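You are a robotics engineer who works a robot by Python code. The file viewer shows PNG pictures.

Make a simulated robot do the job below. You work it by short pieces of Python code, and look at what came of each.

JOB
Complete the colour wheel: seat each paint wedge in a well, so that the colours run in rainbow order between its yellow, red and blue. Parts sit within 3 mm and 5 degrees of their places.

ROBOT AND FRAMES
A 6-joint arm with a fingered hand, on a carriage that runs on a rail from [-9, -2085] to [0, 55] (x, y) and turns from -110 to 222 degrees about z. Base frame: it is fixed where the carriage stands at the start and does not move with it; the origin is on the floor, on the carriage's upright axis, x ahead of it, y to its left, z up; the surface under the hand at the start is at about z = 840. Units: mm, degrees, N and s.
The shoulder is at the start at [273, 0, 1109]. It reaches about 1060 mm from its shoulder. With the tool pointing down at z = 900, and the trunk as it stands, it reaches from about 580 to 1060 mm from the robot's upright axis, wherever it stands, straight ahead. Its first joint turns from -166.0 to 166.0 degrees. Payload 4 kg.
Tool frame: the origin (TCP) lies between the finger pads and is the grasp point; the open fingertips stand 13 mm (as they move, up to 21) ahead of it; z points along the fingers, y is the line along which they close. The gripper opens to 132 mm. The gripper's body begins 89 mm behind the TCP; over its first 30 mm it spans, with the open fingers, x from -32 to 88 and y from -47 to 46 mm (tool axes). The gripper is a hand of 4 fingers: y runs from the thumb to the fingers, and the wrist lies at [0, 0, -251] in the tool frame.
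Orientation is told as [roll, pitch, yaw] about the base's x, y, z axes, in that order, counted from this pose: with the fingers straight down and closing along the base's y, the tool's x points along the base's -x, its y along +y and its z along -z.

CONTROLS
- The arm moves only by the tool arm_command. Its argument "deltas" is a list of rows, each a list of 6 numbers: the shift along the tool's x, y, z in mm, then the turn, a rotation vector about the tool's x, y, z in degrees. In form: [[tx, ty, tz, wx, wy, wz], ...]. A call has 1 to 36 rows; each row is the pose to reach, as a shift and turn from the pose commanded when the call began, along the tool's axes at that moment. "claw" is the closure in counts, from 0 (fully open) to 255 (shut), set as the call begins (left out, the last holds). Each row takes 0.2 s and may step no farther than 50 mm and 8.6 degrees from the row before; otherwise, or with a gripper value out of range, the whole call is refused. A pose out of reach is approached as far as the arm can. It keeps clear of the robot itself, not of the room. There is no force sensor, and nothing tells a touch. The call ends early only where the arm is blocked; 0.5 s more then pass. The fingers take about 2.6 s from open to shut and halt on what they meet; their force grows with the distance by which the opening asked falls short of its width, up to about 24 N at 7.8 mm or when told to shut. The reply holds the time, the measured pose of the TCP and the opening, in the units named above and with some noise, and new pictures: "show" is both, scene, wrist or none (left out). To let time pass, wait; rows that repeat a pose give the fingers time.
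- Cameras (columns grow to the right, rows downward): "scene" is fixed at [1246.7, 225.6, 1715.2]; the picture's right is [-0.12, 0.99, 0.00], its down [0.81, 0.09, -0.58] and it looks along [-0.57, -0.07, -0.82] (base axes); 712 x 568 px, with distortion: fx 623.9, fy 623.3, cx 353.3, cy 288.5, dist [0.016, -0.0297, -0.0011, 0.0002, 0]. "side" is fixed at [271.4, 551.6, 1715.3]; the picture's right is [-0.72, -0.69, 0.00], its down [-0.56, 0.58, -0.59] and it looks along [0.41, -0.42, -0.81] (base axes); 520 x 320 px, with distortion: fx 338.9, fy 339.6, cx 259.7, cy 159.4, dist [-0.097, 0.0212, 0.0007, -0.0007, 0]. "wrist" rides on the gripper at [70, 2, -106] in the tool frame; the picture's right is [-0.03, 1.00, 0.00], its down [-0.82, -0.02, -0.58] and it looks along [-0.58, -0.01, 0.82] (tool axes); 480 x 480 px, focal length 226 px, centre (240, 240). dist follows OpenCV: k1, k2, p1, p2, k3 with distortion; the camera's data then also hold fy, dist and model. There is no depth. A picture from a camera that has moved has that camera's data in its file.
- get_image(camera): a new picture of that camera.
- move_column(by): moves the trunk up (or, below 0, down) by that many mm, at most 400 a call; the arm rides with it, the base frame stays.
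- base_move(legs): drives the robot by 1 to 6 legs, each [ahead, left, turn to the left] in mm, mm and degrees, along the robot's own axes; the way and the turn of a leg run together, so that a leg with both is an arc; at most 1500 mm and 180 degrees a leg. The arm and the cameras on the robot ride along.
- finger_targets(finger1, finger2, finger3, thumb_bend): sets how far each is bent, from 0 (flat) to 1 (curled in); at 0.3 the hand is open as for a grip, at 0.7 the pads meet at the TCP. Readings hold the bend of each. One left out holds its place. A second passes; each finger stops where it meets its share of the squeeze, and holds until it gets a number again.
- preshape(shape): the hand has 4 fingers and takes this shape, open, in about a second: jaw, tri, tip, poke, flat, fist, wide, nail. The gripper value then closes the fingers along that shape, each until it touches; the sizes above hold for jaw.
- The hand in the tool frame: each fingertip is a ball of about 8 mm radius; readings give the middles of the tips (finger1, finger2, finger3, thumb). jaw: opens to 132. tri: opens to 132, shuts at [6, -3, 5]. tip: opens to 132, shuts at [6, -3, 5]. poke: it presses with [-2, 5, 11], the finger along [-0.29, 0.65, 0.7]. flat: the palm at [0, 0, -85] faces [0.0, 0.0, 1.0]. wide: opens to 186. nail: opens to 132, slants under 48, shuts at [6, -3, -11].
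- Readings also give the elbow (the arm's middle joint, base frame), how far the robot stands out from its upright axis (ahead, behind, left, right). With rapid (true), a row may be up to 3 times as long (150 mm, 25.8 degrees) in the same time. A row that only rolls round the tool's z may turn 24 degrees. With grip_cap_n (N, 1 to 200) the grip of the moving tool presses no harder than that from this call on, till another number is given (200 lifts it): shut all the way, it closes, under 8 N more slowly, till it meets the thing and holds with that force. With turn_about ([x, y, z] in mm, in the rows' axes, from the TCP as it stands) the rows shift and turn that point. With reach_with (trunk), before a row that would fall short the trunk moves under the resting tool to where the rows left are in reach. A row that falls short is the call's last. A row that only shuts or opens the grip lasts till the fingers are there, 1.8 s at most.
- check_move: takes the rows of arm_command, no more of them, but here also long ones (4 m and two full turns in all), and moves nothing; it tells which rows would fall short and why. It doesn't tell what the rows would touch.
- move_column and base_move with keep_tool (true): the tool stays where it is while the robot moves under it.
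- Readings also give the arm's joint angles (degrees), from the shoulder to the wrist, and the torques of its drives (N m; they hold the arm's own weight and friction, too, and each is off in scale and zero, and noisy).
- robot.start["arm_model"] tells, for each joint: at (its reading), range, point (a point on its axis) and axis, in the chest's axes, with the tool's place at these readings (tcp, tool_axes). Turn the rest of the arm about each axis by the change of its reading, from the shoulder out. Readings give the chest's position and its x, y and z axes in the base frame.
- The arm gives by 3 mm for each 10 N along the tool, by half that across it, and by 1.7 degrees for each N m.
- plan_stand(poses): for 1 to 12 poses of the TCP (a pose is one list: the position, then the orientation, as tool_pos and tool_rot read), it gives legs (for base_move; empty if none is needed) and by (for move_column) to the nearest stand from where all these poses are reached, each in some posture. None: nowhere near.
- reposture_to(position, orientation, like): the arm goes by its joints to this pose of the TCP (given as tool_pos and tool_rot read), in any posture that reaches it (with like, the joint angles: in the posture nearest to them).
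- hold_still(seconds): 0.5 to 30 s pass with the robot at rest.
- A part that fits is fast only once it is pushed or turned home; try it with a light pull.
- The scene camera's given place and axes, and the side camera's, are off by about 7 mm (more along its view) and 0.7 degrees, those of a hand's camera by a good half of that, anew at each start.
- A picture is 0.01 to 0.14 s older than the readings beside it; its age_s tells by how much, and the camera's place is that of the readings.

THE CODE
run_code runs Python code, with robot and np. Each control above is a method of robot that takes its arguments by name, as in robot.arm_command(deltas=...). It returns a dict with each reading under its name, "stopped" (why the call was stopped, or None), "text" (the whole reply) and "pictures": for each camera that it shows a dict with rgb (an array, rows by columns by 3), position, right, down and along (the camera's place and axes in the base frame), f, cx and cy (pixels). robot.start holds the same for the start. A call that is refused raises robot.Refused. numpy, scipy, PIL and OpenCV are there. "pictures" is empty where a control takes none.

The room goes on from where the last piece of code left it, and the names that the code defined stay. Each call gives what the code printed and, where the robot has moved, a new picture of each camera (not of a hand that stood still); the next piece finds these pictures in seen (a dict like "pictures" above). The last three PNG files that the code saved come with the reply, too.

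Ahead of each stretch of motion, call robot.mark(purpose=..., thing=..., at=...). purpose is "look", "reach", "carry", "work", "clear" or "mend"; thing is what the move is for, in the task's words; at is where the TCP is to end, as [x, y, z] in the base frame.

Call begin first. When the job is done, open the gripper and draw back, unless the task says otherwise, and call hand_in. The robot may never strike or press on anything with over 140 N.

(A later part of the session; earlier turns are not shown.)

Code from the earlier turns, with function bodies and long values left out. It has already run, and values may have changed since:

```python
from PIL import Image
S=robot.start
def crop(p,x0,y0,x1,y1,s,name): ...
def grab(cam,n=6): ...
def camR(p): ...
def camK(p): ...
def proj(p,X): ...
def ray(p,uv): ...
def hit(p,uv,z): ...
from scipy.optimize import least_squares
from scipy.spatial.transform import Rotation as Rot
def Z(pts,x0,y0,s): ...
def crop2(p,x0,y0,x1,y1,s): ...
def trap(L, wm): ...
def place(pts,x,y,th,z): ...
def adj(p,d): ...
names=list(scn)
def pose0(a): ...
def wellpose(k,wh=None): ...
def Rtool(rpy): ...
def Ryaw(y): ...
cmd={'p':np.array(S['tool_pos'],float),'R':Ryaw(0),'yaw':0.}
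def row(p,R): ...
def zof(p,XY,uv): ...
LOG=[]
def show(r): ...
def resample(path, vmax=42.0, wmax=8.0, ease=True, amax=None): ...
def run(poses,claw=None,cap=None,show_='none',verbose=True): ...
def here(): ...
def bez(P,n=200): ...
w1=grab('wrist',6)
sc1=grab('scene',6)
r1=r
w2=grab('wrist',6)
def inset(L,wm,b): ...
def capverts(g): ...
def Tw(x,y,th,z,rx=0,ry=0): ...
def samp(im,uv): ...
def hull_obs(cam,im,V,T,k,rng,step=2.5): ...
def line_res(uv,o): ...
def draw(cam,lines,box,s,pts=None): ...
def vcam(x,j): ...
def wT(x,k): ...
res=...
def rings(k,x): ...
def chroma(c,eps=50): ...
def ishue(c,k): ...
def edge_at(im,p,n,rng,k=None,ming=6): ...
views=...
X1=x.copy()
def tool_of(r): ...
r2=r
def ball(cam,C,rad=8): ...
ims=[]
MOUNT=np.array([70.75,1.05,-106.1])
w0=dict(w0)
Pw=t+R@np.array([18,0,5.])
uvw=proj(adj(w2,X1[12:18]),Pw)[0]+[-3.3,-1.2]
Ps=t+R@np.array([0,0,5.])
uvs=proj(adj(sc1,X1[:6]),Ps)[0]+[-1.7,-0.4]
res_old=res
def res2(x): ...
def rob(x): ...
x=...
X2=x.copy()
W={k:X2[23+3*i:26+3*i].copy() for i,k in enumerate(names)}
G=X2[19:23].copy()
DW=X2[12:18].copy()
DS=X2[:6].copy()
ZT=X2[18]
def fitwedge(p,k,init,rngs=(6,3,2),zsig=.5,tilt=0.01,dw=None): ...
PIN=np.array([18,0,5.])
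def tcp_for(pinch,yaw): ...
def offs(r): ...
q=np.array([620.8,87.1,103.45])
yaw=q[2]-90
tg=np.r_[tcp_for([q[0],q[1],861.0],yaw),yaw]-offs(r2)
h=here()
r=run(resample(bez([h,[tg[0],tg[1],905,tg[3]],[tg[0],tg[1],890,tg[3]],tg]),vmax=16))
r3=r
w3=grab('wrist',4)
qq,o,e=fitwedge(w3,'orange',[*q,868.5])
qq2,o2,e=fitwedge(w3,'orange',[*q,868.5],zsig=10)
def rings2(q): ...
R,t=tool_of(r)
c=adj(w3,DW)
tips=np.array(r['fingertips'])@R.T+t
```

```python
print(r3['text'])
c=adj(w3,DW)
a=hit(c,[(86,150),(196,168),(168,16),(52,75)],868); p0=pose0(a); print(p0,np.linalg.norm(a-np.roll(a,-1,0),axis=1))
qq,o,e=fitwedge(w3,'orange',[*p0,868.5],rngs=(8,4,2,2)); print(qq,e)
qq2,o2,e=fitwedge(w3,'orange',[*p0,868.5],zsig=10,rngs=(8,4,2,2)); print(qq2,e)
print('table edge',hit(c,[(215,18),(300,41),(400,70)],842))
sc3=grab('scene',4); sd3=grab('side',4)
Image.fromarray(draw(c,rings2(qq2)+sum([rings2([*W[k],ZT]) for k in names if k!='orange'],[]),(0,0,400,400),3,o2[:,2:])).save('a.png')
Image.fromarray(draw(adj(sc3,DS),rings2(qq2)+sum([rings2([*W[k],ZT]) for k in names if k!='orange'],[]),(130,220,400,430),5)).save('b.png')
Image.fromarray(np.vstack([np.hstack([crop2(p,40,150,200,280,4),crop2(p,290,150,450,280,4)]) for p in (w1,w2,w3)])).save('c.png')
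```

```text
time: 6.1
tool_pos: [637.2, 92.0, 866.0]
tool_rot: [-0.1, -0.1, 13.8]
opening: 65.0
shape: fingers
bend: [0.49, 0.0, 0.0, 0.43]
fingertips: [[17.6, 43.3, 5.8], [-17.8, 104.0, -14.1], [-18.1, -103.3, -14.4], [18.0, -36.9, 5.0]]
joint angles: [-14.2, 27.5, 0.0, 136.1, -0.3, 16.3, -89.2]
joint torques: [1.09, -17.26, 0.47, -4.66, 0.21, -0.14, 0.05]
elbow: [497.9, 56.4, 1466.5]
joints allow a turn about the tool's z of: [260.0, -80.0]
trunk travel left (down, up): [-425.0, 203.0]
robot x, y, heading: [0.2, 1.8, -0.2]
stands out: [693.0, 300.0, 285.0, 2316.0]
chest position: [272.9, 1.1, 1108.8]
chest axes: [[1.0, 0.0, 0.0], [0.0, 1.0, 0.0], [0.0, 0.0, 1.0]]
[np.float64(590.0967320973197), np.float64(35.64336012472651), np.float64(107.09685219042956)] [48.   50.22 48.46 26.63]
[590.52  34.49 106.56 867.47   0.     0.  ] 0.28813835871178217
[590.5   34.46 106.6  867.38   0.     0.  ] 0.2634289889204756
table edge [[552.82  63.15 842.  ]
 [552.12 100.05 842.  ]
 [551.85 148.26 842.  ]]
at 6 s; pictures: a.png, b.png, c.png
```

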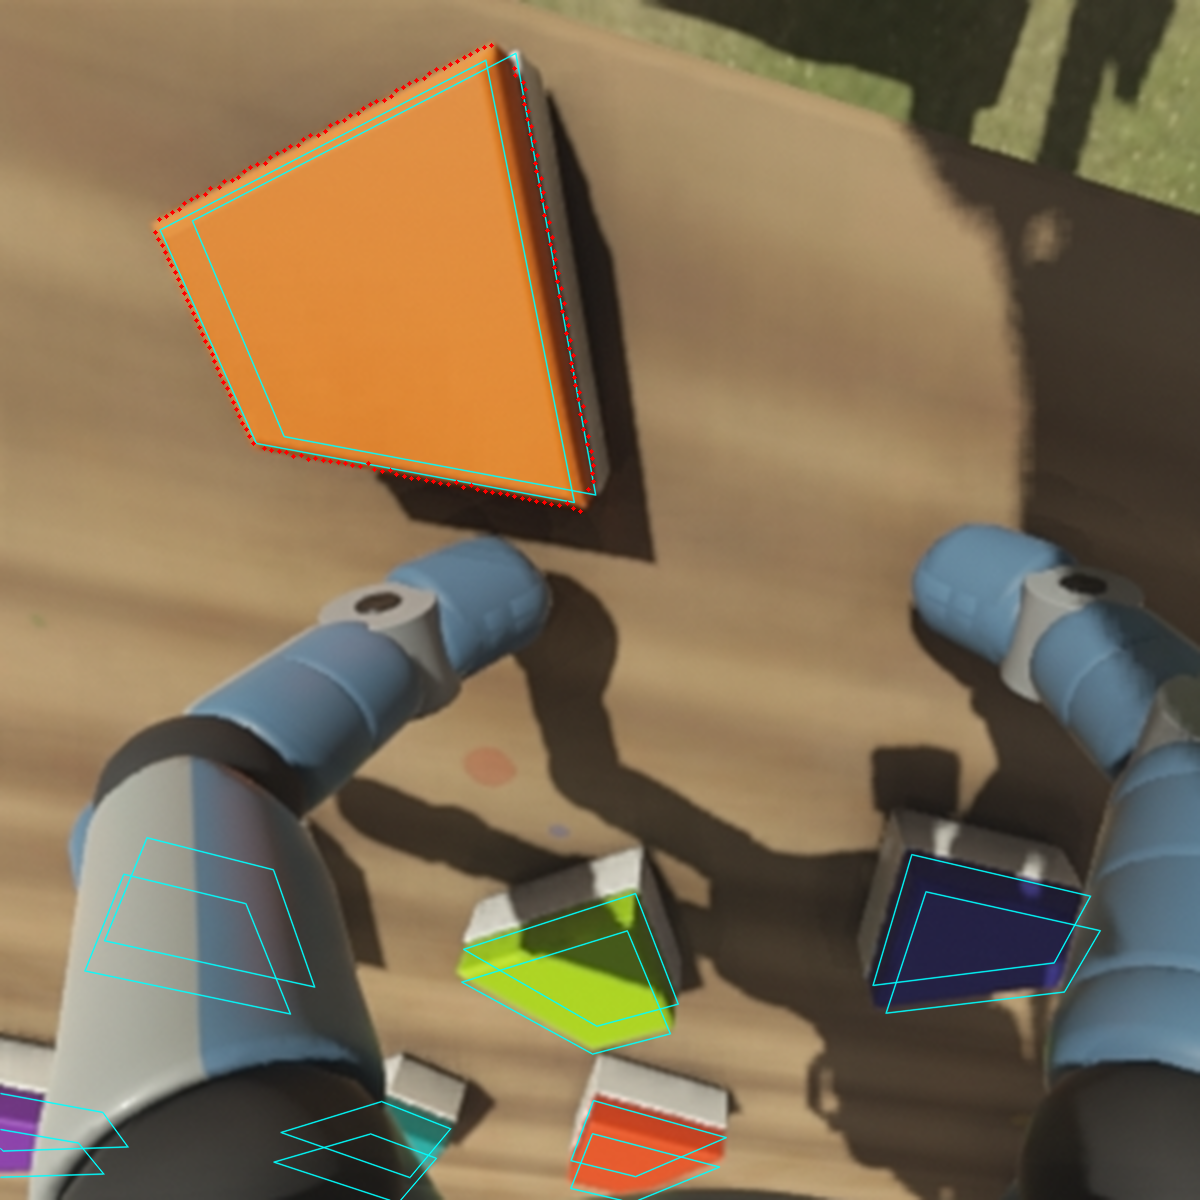

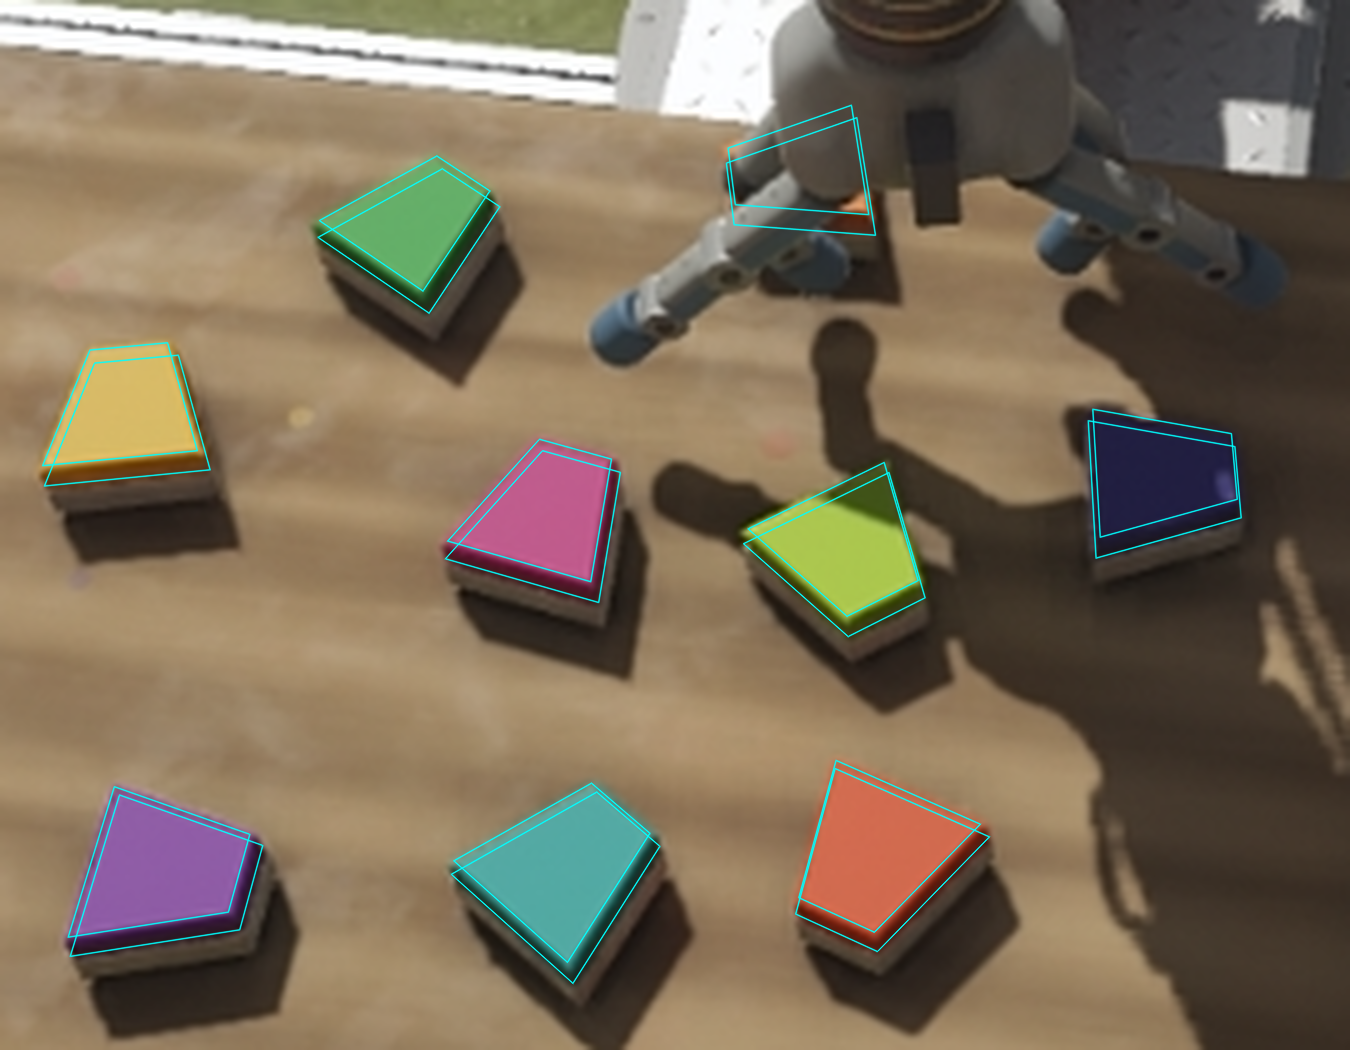

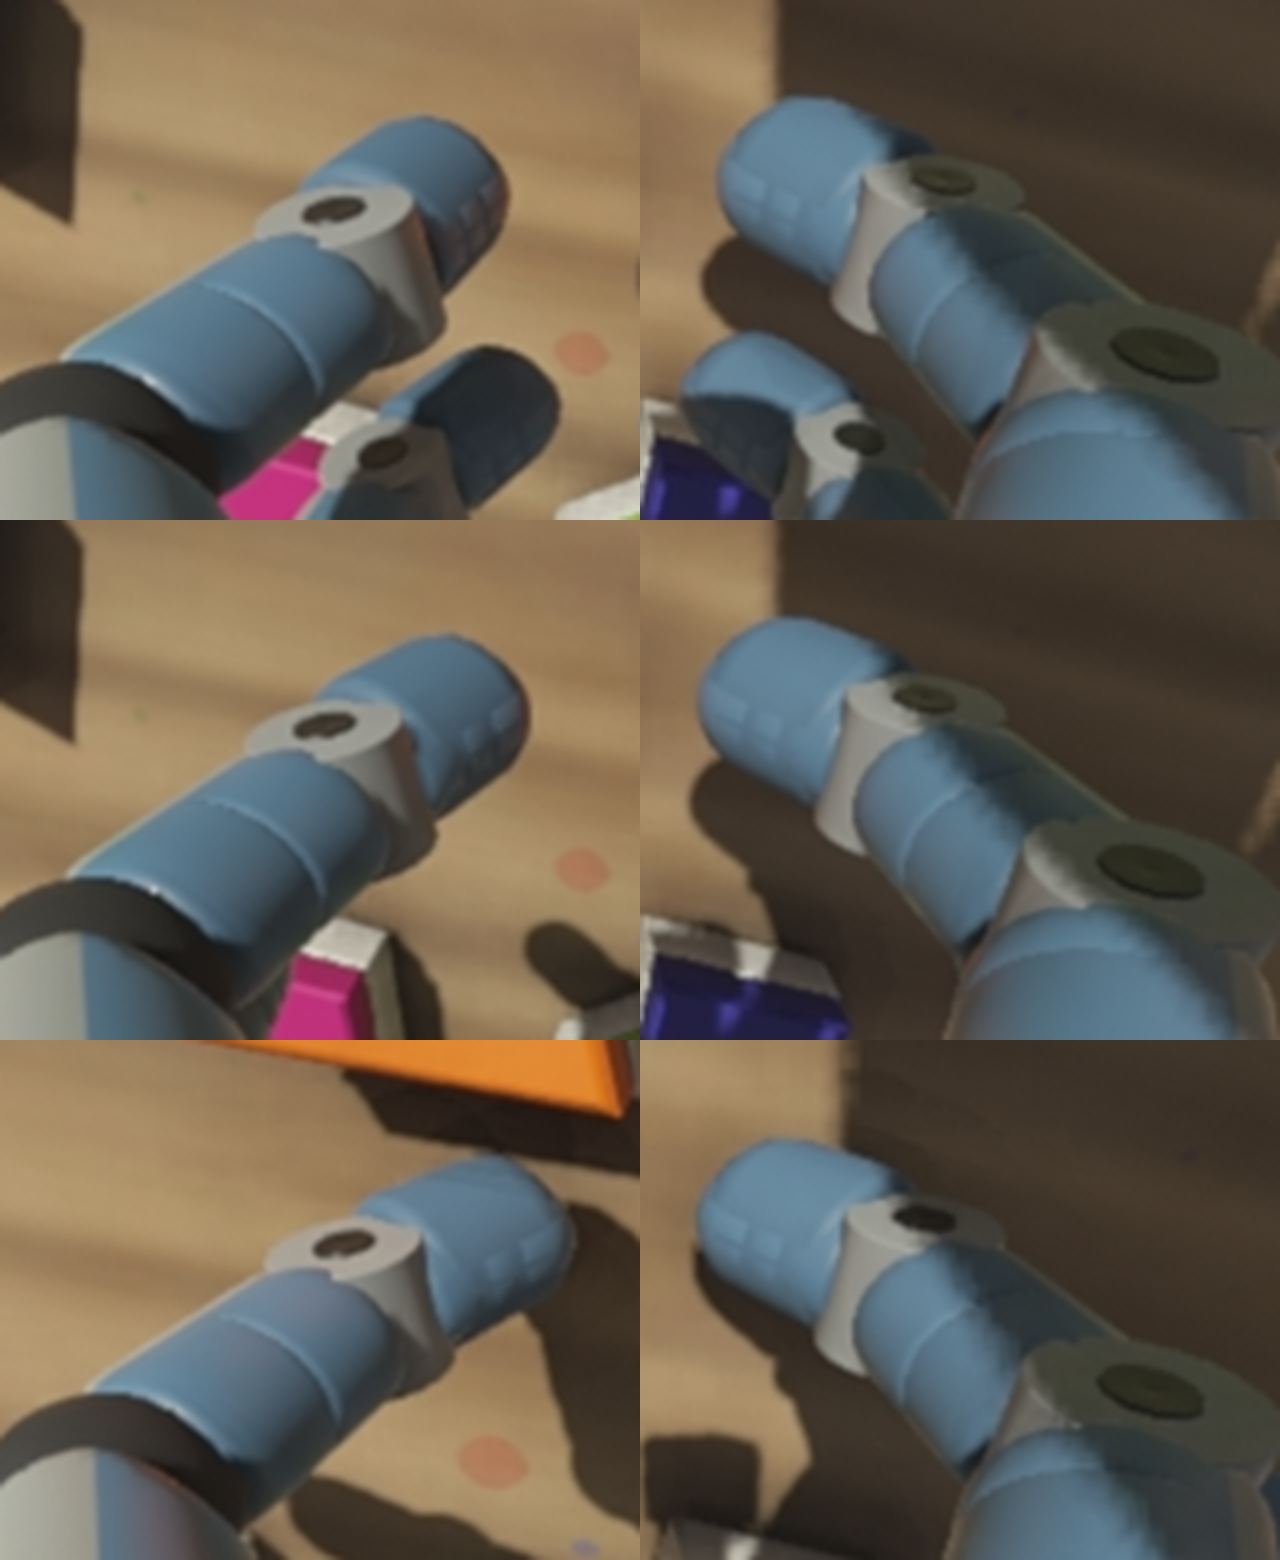

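```python
W['orange']=np.array([590.5,34.5,106.6]); q=W['orange']; yaw=q[2]-90
tg=np.r_[tcp_for([q[0],q[1],887.0],yaw),yaw]-offs(r3)
print(robot.check_move(deltas=[row(tg[:3],Ryaw(tg[3])),row(tg[:3]-[0,0,27],Ryaw(tg[3]))])['text'])
robot.mark(purpose='mend',thing='orange paint wedge',at=[float(tg[0]),float(tg[1]),866.])
h=here()
path=bez([h,h+[0,0,35,0],h+[0,0,45,0],tg+[0,0,22,0],tg])
r=run(resample(path,vmax=24)); r4=r; print(offs(r))
w4=grab('wrist',4)
qq,o,e=fitwedge(w4,'orange',[*q,867.5]); print(qq,e)
R,t=tool_of(r); c=adj(w4,DW); tips=np.array(r['fingertips'])@R.T+t; print(tips)
Image.fromarray(draw(c,rings2(qq)+[ball(c,t_) for t_ in tips],(110,110,370,300),5,o[:,2:])).save('a.png')
```

```text
every row is in reach
fingertips at the last pose, as now bent (base frame): [[579.0, 76.0, 859.0], [596.0, 144.0, 879.0], [655.0, -55.0, 879.0], [601.0, -1.0, 861.0]]
t 7.8 pos [608.5, 38.0, 891.5] rot [0.1, -0.1, 16.2] open 65.0 stopped None
  tips [[17.6, 43.3, 5.8], [-18.0, 103.0, -13.7], [-18.2, -103.9, -12.8], [18.0, -36.9, 5.0]] bend [0.49, 0.0, 0.0, 0.43] q [-6.5, 20.8, 0.0, 142.0, 0.5, 17.1, -100.2]
[ 0.8  -2.19 -1.8  -0.11]
[589.56  34.62 106.93 868.42  -0.    -0.  ] 0.16934097974168735
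[[579.53  74.68 885.74]
 [597.03 141.9  905.41]
 [654.95 -56.72 904.15]
 [601.52  -2.45 886.4 ]]
at 8 s; pictures: scene, wrist, side, a.png
```

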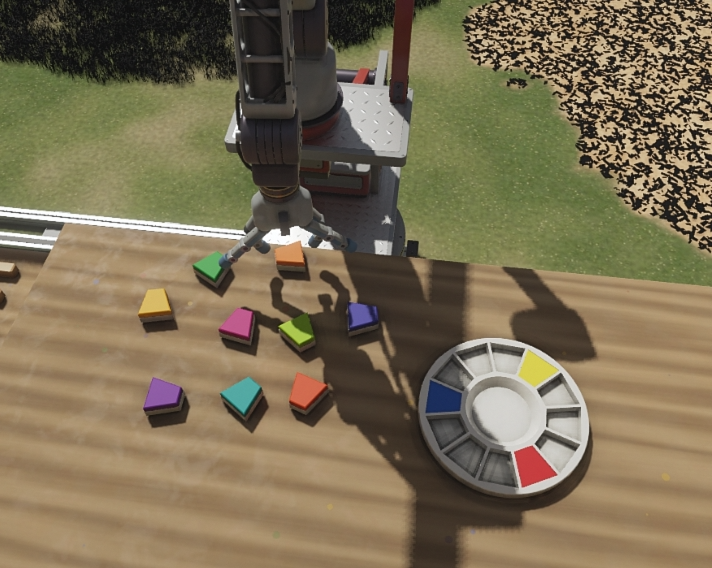

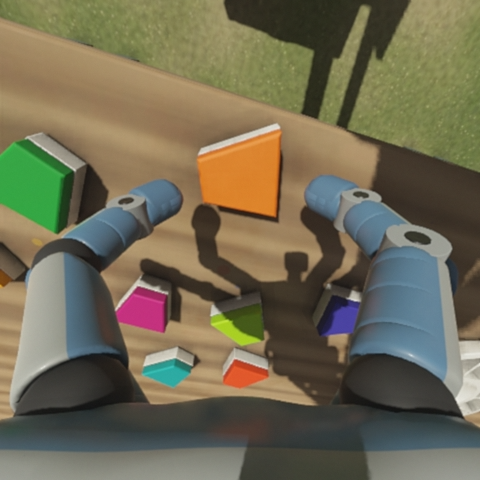

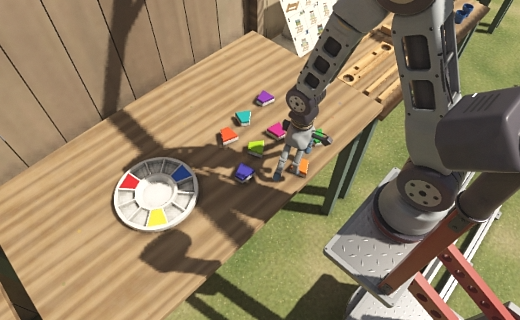

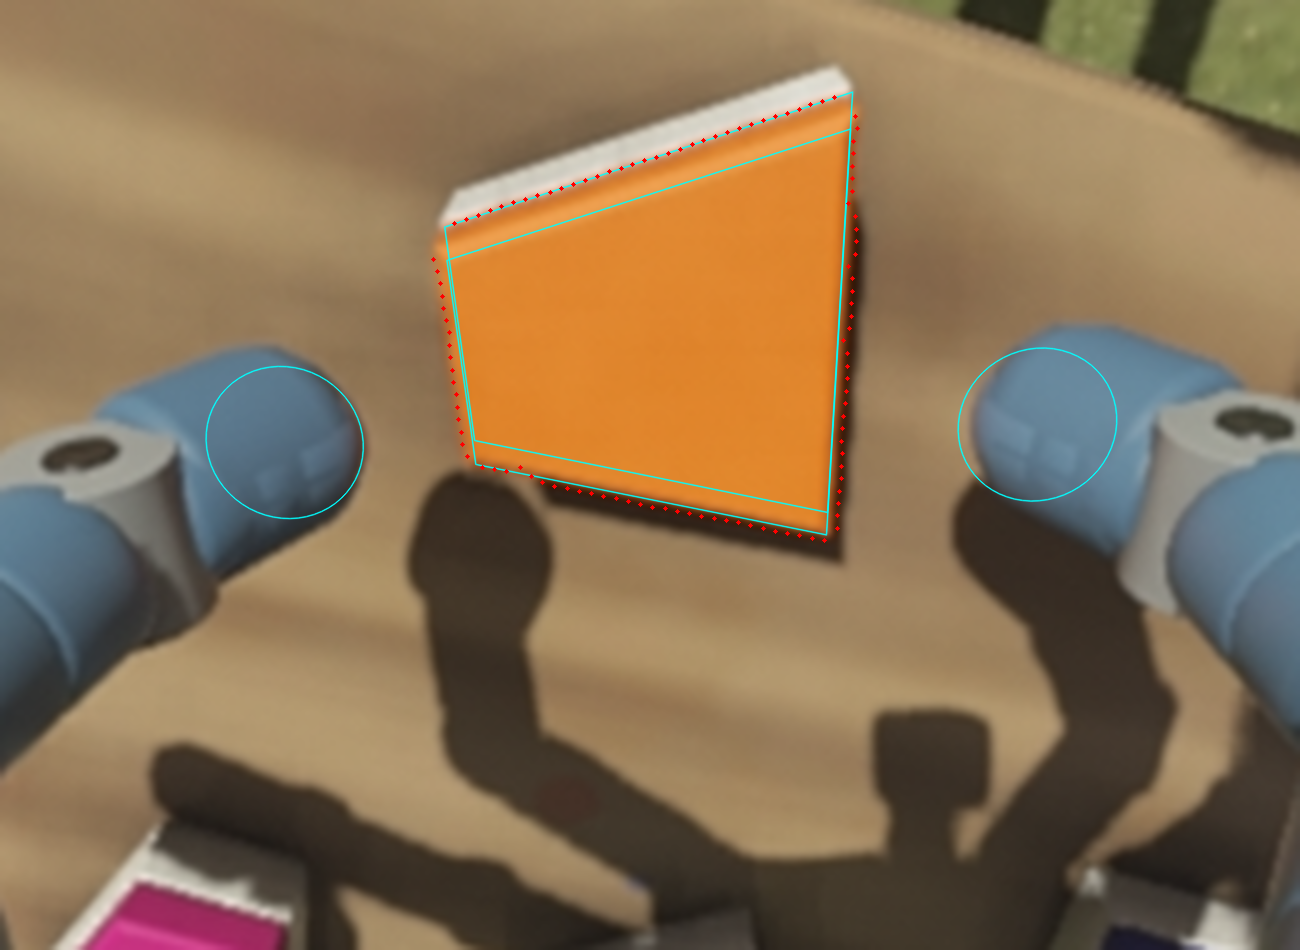

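```python
w0raw=S['pictures']['wrist']
def camfit(p,ks,Wd):
    im=p['rgb'].astype(float); d=np.zeros(6); V=capverts(G)
    for rng in (6,3,2):
        c=adj(adj(p,DW),d); ob=[(k,hull_obs(c,im,V,Tw(*Wd[k],ZT),k,rng)) for k in ks]
        def rs(d):
            c=adj(adj(p,DW),d); r=np.concatenate([line_res(proj(c,V@Tw(*Wd[k],ZT)[0].T+Tw(*Wd[k],ZT)[1]),o) for k,o in ob])/.4
            return np.r_[np.sign(r)*np.sqrt(np.log1p(r*r))*.6,d/[3,3,3,.1,.1,.1]]
        d=least_squares(rs,d).x
    return adj(adj(p,DW),d)['position']-adj(p,DW)['position'],d[3:]
for nm,p,rr,ks in (('w0',dict(w0,position=w0raw['position']),S,['green','amber','magenta','purple','indigo']),('w1',w1,r1,['green','lime','verm','teal']),('w2',w2,r2,['green','lime','verm','teal','indigo','magenta']),('w3',w3,r3,['lime','verm','indigo']),('w4',w4,r4,['green','lime','verm','teal','indigo','magenta'])):
    R,t=tool_of(rr)
    print(nm,'mount',(p['position']-t)@R,'reading-based minus given',t+R@MOUNT-p['position'],'picture minus given',*camfit(p,ks,W))
    print('     rot',np.degrees(Rot.from_matrix((camR(p)@R)@(camR(w2)@tool_of(r2)[0]).T).as_rotvec()))
for rr in (r1,r3,r4): print({k:(v if k!='rgb' else 0) for k,v in rr['pictures'].get('wrist',{}).items()})
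print(seen['wrist']['position'],w4['position'])
AM=S['arm_model']
def fk(q,rr=S):
    R=np.array(AM['tool_axes']).T; t=np.array(AM['tcp'],float)
    for i in range(6,-1,-1):
        ax=np.array(AM['axis'][i],float)
        if not ax.any(): continue
        Q=Rot.from_rotvec(ax/np.linalg.norm(ax)*np.radians(q[i]-AM['at'][i])).as_matrix(); p=np.array(AM['point'][i])
        t=Q@(t-p)+p; R=Q@R
    return t+np.array(rr['chest position']),R
for rr in (S,r1,r2,r3,r4): print(fk(rr['joint angles'])[0],rr['tool_pos'])
```

```text
w0 mount [  69.3     0.72 -103.5 ] reading-based minus given [-1.45  0.34  2.6 ] picture minus given [-1.38  0.24  2.04] [0.03 0.02 0.03]
     rot [-0.08 -0.23  0.05]
w1 mount [  70.75    1.03 -106.1 ] reading-based minus given [-0.    0.02 -0.  ] picture minus given [-0.54  0.63  0.23] [-0.01  0.01  0.02]
     rot [0.01 0.04 0.  ]
w2 mount [  70.76    1.07 -106.13] reading-based minus given [ 0.02 -0.02 -0.03] picture minus given [0.04 0.21 0.28] [-0.03 -0.03 -0.  ]
     rot [0. 0. 0.]
w3 mount [  69.07    0.86 -105.12] reading-based minus given [-1.68 -0.22  0.97] picture minus given [-0.55  0.35  1.76] [ 0.07  0.03 -0.07]
     rot [-0.12 -0.1   0.07]
w4 mount [  70.15    2.19 -106.12] reading-based minus given [-0.26 -1.26 -0.02] picture minus given [-0.51  0.28  1.72] [ 0.1   0.04 -0.03]
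     rot [-0.12 -0.16  0.03]
{}
{}
{}
[540.4  20.3 997.5] [540.4  20.3 997.5]
[ 611.21 -124.08 1078.58] [610.3, -124.3, 1080.2]
[622.52  84.5  912.64] [622.6, 84.1, 913.2]
[622.96  84.13 913.27] [622.9, 83.9, 913.7]
[637.85  93.05 865.65] [637.2, 92.0, 866.0]
[608.57  39.98 892.25] [608.5, 38.0, 891.5]
at 8 s; pictures: none, as the robot has not moved
```

```python
R,t=tool_of(r2); c=adj(w2,DW); MP=(c['position']-t)@R; MR=camR(c)@R
print(MP,MR)
def wcam(p,pose=None):
    pose=here() if pose is None else pose
    R=Ryaw(pose[3]); q=dict(p); q['position']=pose[:3]+R@MP; q['right'],q['down'],q['along']=MR@R.T; q['pose']=np.array(pose)
    return q
Z6=np.zeros(6)
DZ=1.5  # commanded z lies this much above the real one
w4c=wcam(w4)
qq,o,e=fitwedge(w4c,'orange',[*q,867.8+DZ],dw=Z6); print(qq,e,here())
PIN=np.array([18,2.0,5.3])
yaw=qq[2]-90; tg=np.r_[tcp_for([qq[0],qq[1],867.8+DZ-7],yaw),yaw]; print(tg)
robot.mark(purpose='reach',thing='orange paint wedge',at=[float(v) for v in tg[:3]])
h=here()
r=run(resample(bez([h,[tg[0],tg[1],h[2]-8,tg[3]],tg]),vmax=12)); r5=r; print(offs(r))
w5=wcam(grab('wrist',4))
q5,o,e=fitwedge(w5,'orange',qq[:4],dw=Z6); print(q5,e)
print(fitwedge(w5,'orange',qq[:4],dw=Z6,zsig=10)[::2])
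def tipsw(r): return np.array(r['fingertips'])@cmd['R'].T+cmd['p']
Image.fromarray(draw(w5,rings2(q5)+[ball(w5,t_) for t_ in tipsw(r)],(110,110,370,300),5,o[:,2:])).save('a.png')
```

```text
[  69.94    2.33 -106.45] [[-0.03  1.    0.  ]
 [-0.81 -0.02 -0.58]
 [-0.58 -0.02  0.81]]
[588.84  35.18 106.96 870.28  -0.    -0.  ] 0.19978565582625515 [607.7   40.19 893.3   16.31]
[606.64  38.52 867.6   16.96]
t 8.9 pos [606.3, 37.3, 866.8] rot [0.2, -0.2, 16.7] open 65.0 stopped None
  tips [[17.6, 43.3, 5.8], [-18.0, 103.0, -13.7], [-18.2, -103.9, -12.8], [18.0, -36.9, 5.0]] bend [0.49, 0.0, 0.0, 0.43] q [-6.4, 25.1, 0.0, 142.5, 0.5, 12.4, -100.9]
[-0.34 -1.22 -0.8  -0.26]
[589.3   34.11 107.02 870.03  -0.    -0.  ] 0.18313077193705452
(array([589.53,  33.89, 106.92, 869.68,   0.  ,   0.  ]), np.float64(0.18552867250976882))
at 9 s; pictures: scene, wrist, side, a.png
```

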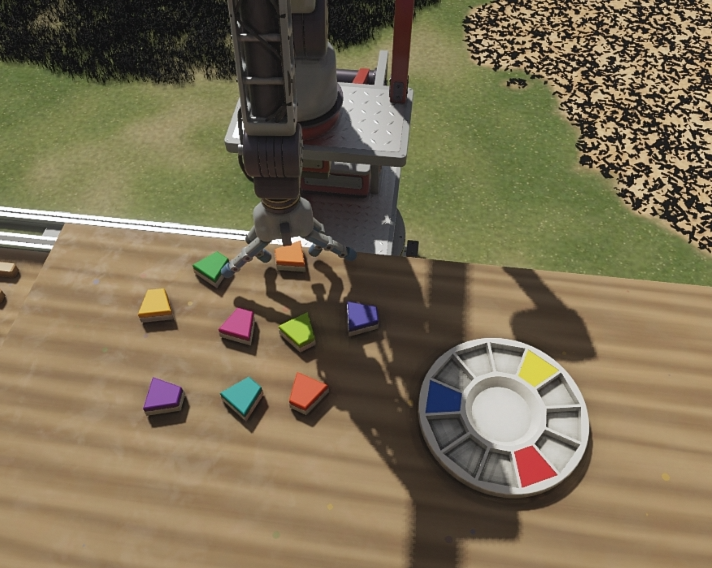

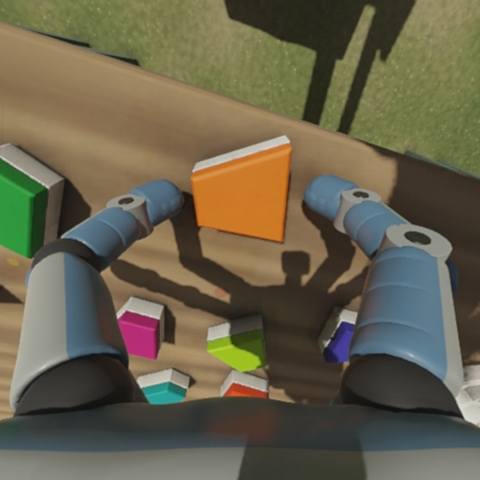

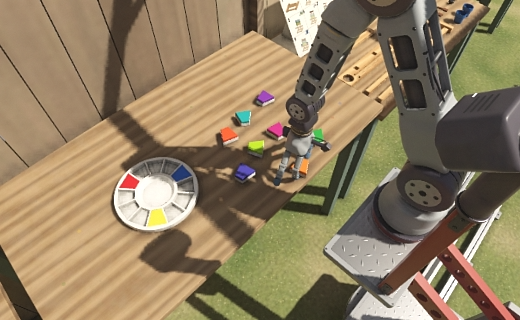

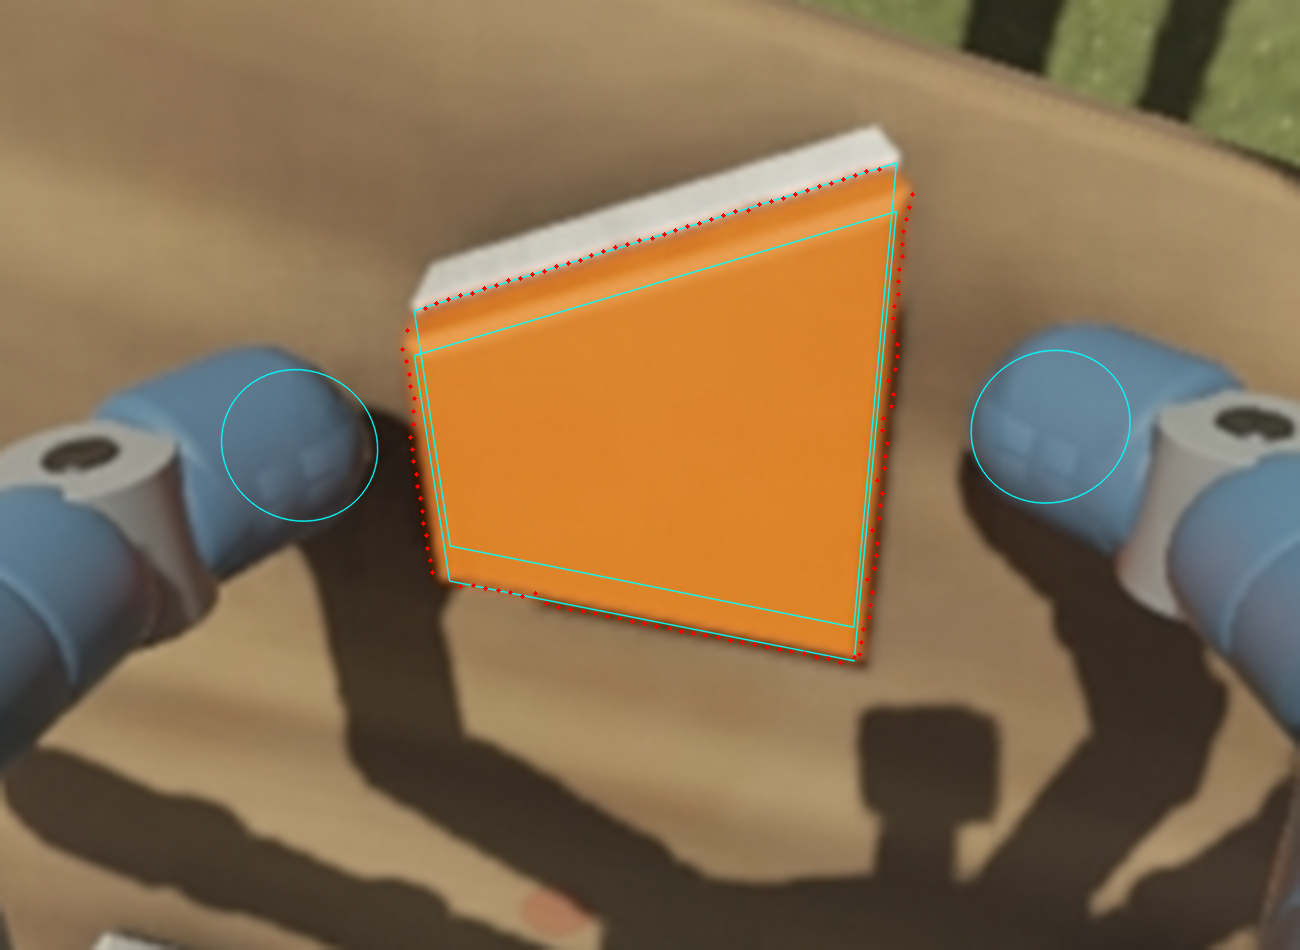

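```python
r=robot.finger_targets(finger1=0.62,thumb_bend=0.60); show(r); r6=r
w6=wcam(grab('wrist',4))
q6,o,e=fitwedge(w6,'orange',q5[:4],dw=Z6); print(q6,e)
q6b,o,e=fitwedge(w6,'orange',q5[:4],dw=Z6,zsig=3,tilt=5); print(q6b,e)
Image.fromarray(draw(w6,rings2(q6)+[ball(w6,t_) for t_ in tipsw(r)],(110,110,370,300),5,o[:,2:])).save('a.png')
```

```text
t 10.2 pos [607.6, 36.4, 867.5] rot [0.3, -0.1, 16.7] open 42.9 stopped None
  tips [[18.8, 40.1, 6.4], [-18.0, 103.0, -13.7], [-18.2, -103.9, -12.8], [17.9, -18.1, 2.1]] bend [0.51, 0.0, 0.0, 0.61] q [-6.3, 24.9, 0.0, 142.4, 0.9, 12.7, -101.3]
[586.98  42.2  107.34 870.05   0.     0.  ] 0.2623788752132515
[586.53  43.12 105.74 869.48  -2.39   5.17] 0.13814018441854248
at 10 s; pictures: scene, wrist, side, a.png
```

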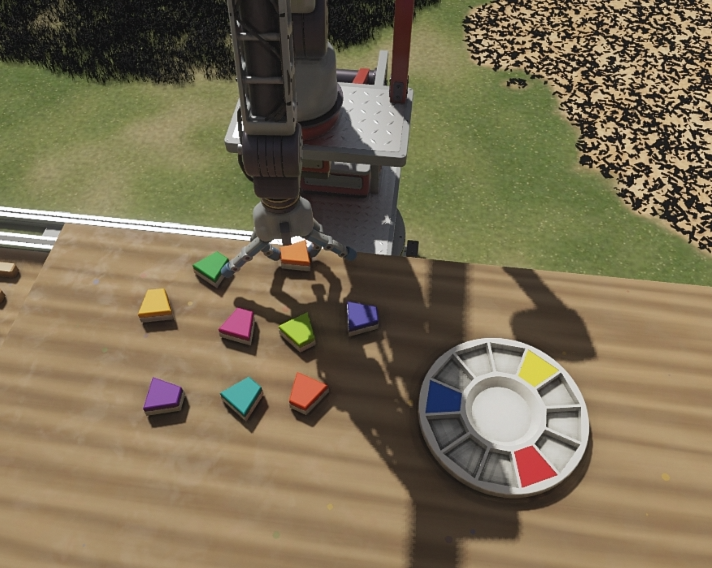

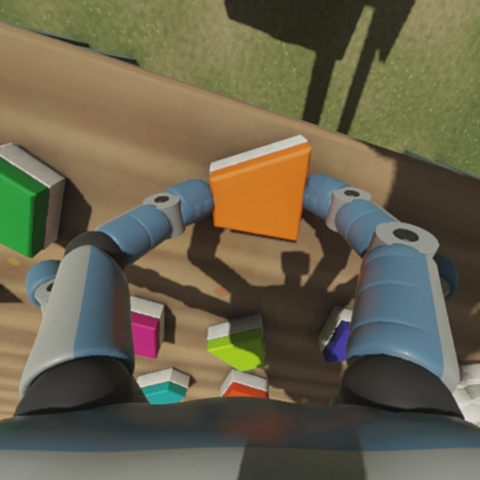

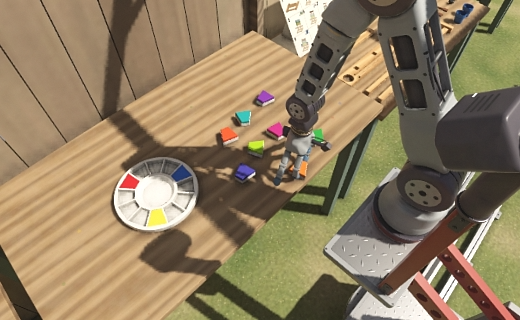

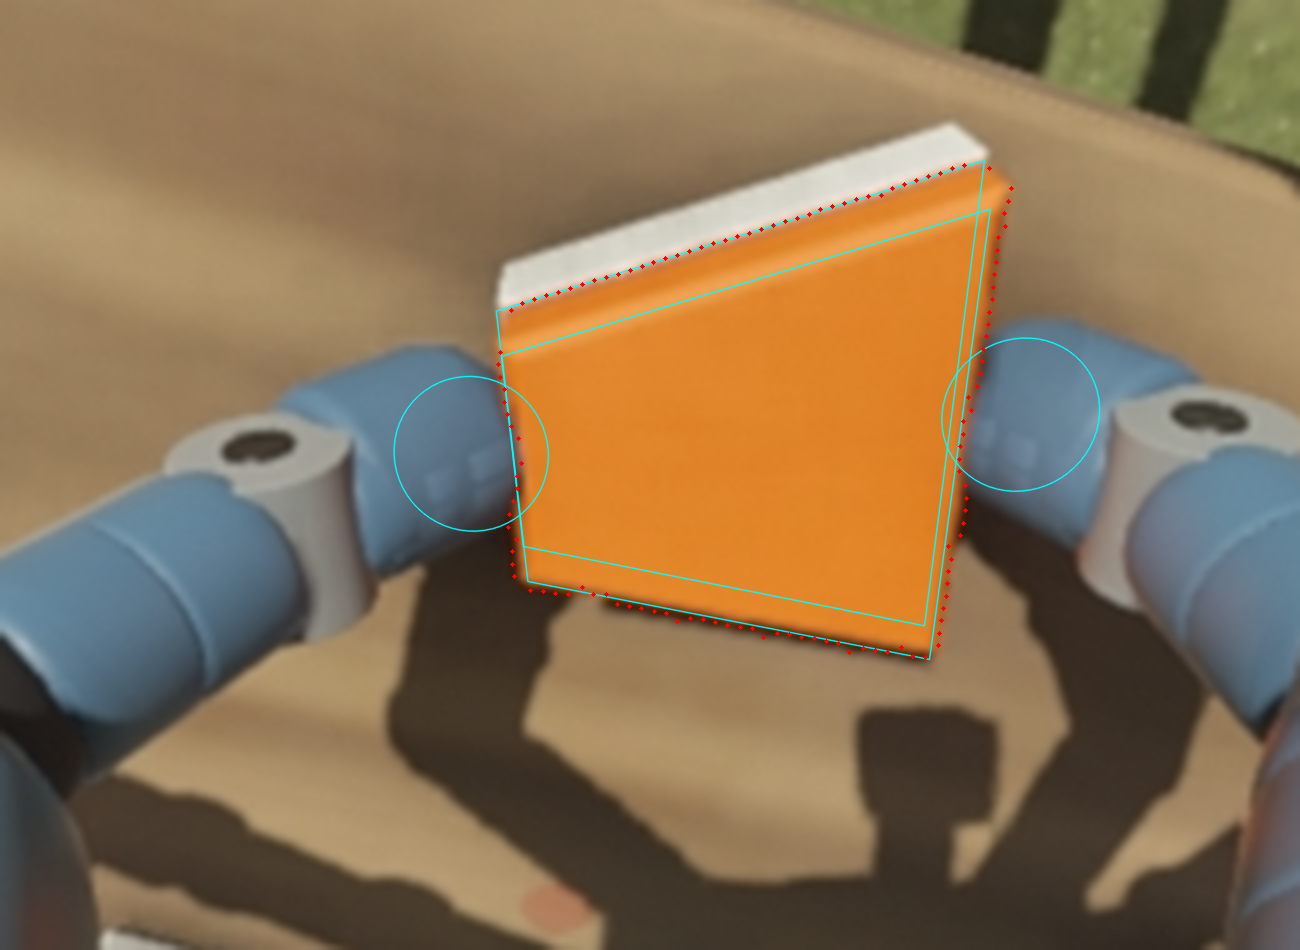

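```python
w3c=wcam(w3,np.r_[LOG[1][0],LOG[1][1]]); w2c=wcam(w2,np.r_[LOG[0][0],LOG[0][1]])
ims=[crop2(w5,180,125,300,185,10),crop2(w6,200,125,320,185,10)]
Image.fromarray(np.vstack(ims)).save('a.png')
Image.fromarray(np.hstack([crop2(w5,0,135,80,265,9),crop2(w4,20,120,100,250,9)])).save('b.png')
Image.fromarray(crop2(w5,100,280,300,410,7)).save('c.png')
T=Tw(*q5)
for nm,uv in (('N bottom',(432,262)),('W bottom',(878,125)),('N top',(412,305)),('W top',(900,157))):
    u=Z([uv],110,110,5)
    for dz in ((-20,-22,-24,-26) if 'bot' in nm else (-9.5,-10.5)):
        print(nm,dz,(hit(w5,u,q5[3]+dz)[0]-T[1])@T[0])
print(trap(*G[:2]))
```

```text
N bottom -20 [-23.43  15.55 -20.  ]
N bottom -22 [-23.84  14.96 -22.  ]
N bottom -24 [-24.24  14.37 -24.  ]
N bottom -26 [-24.64  13.78 -26.  ]
W bottom -20 [ 23.66  27.9  -20.  ]
W bottom -22 [ 24.01  27.51 -22.  ]
W bottom -24 [ 24.37  27.12 -24.  ]
W bottom -26 [ 24.73  26.74 -26.  ]
N top -9.5 [-23.96  14.41  -9.5 ]
N top -10.5 [-24.18  14.08 -10.5 ]
W top -9.5 [24.1 27.1 -9.5]
W top -10.5 [ 24.29  26.88 -10.5 ]
[[-23.82 -13.83]
 [ 23.82 -26.59]
 [ 23.82  26.59]
 [-23.82  13.83]]
at 10 s; pictures: a.png, b.png, c.png
```

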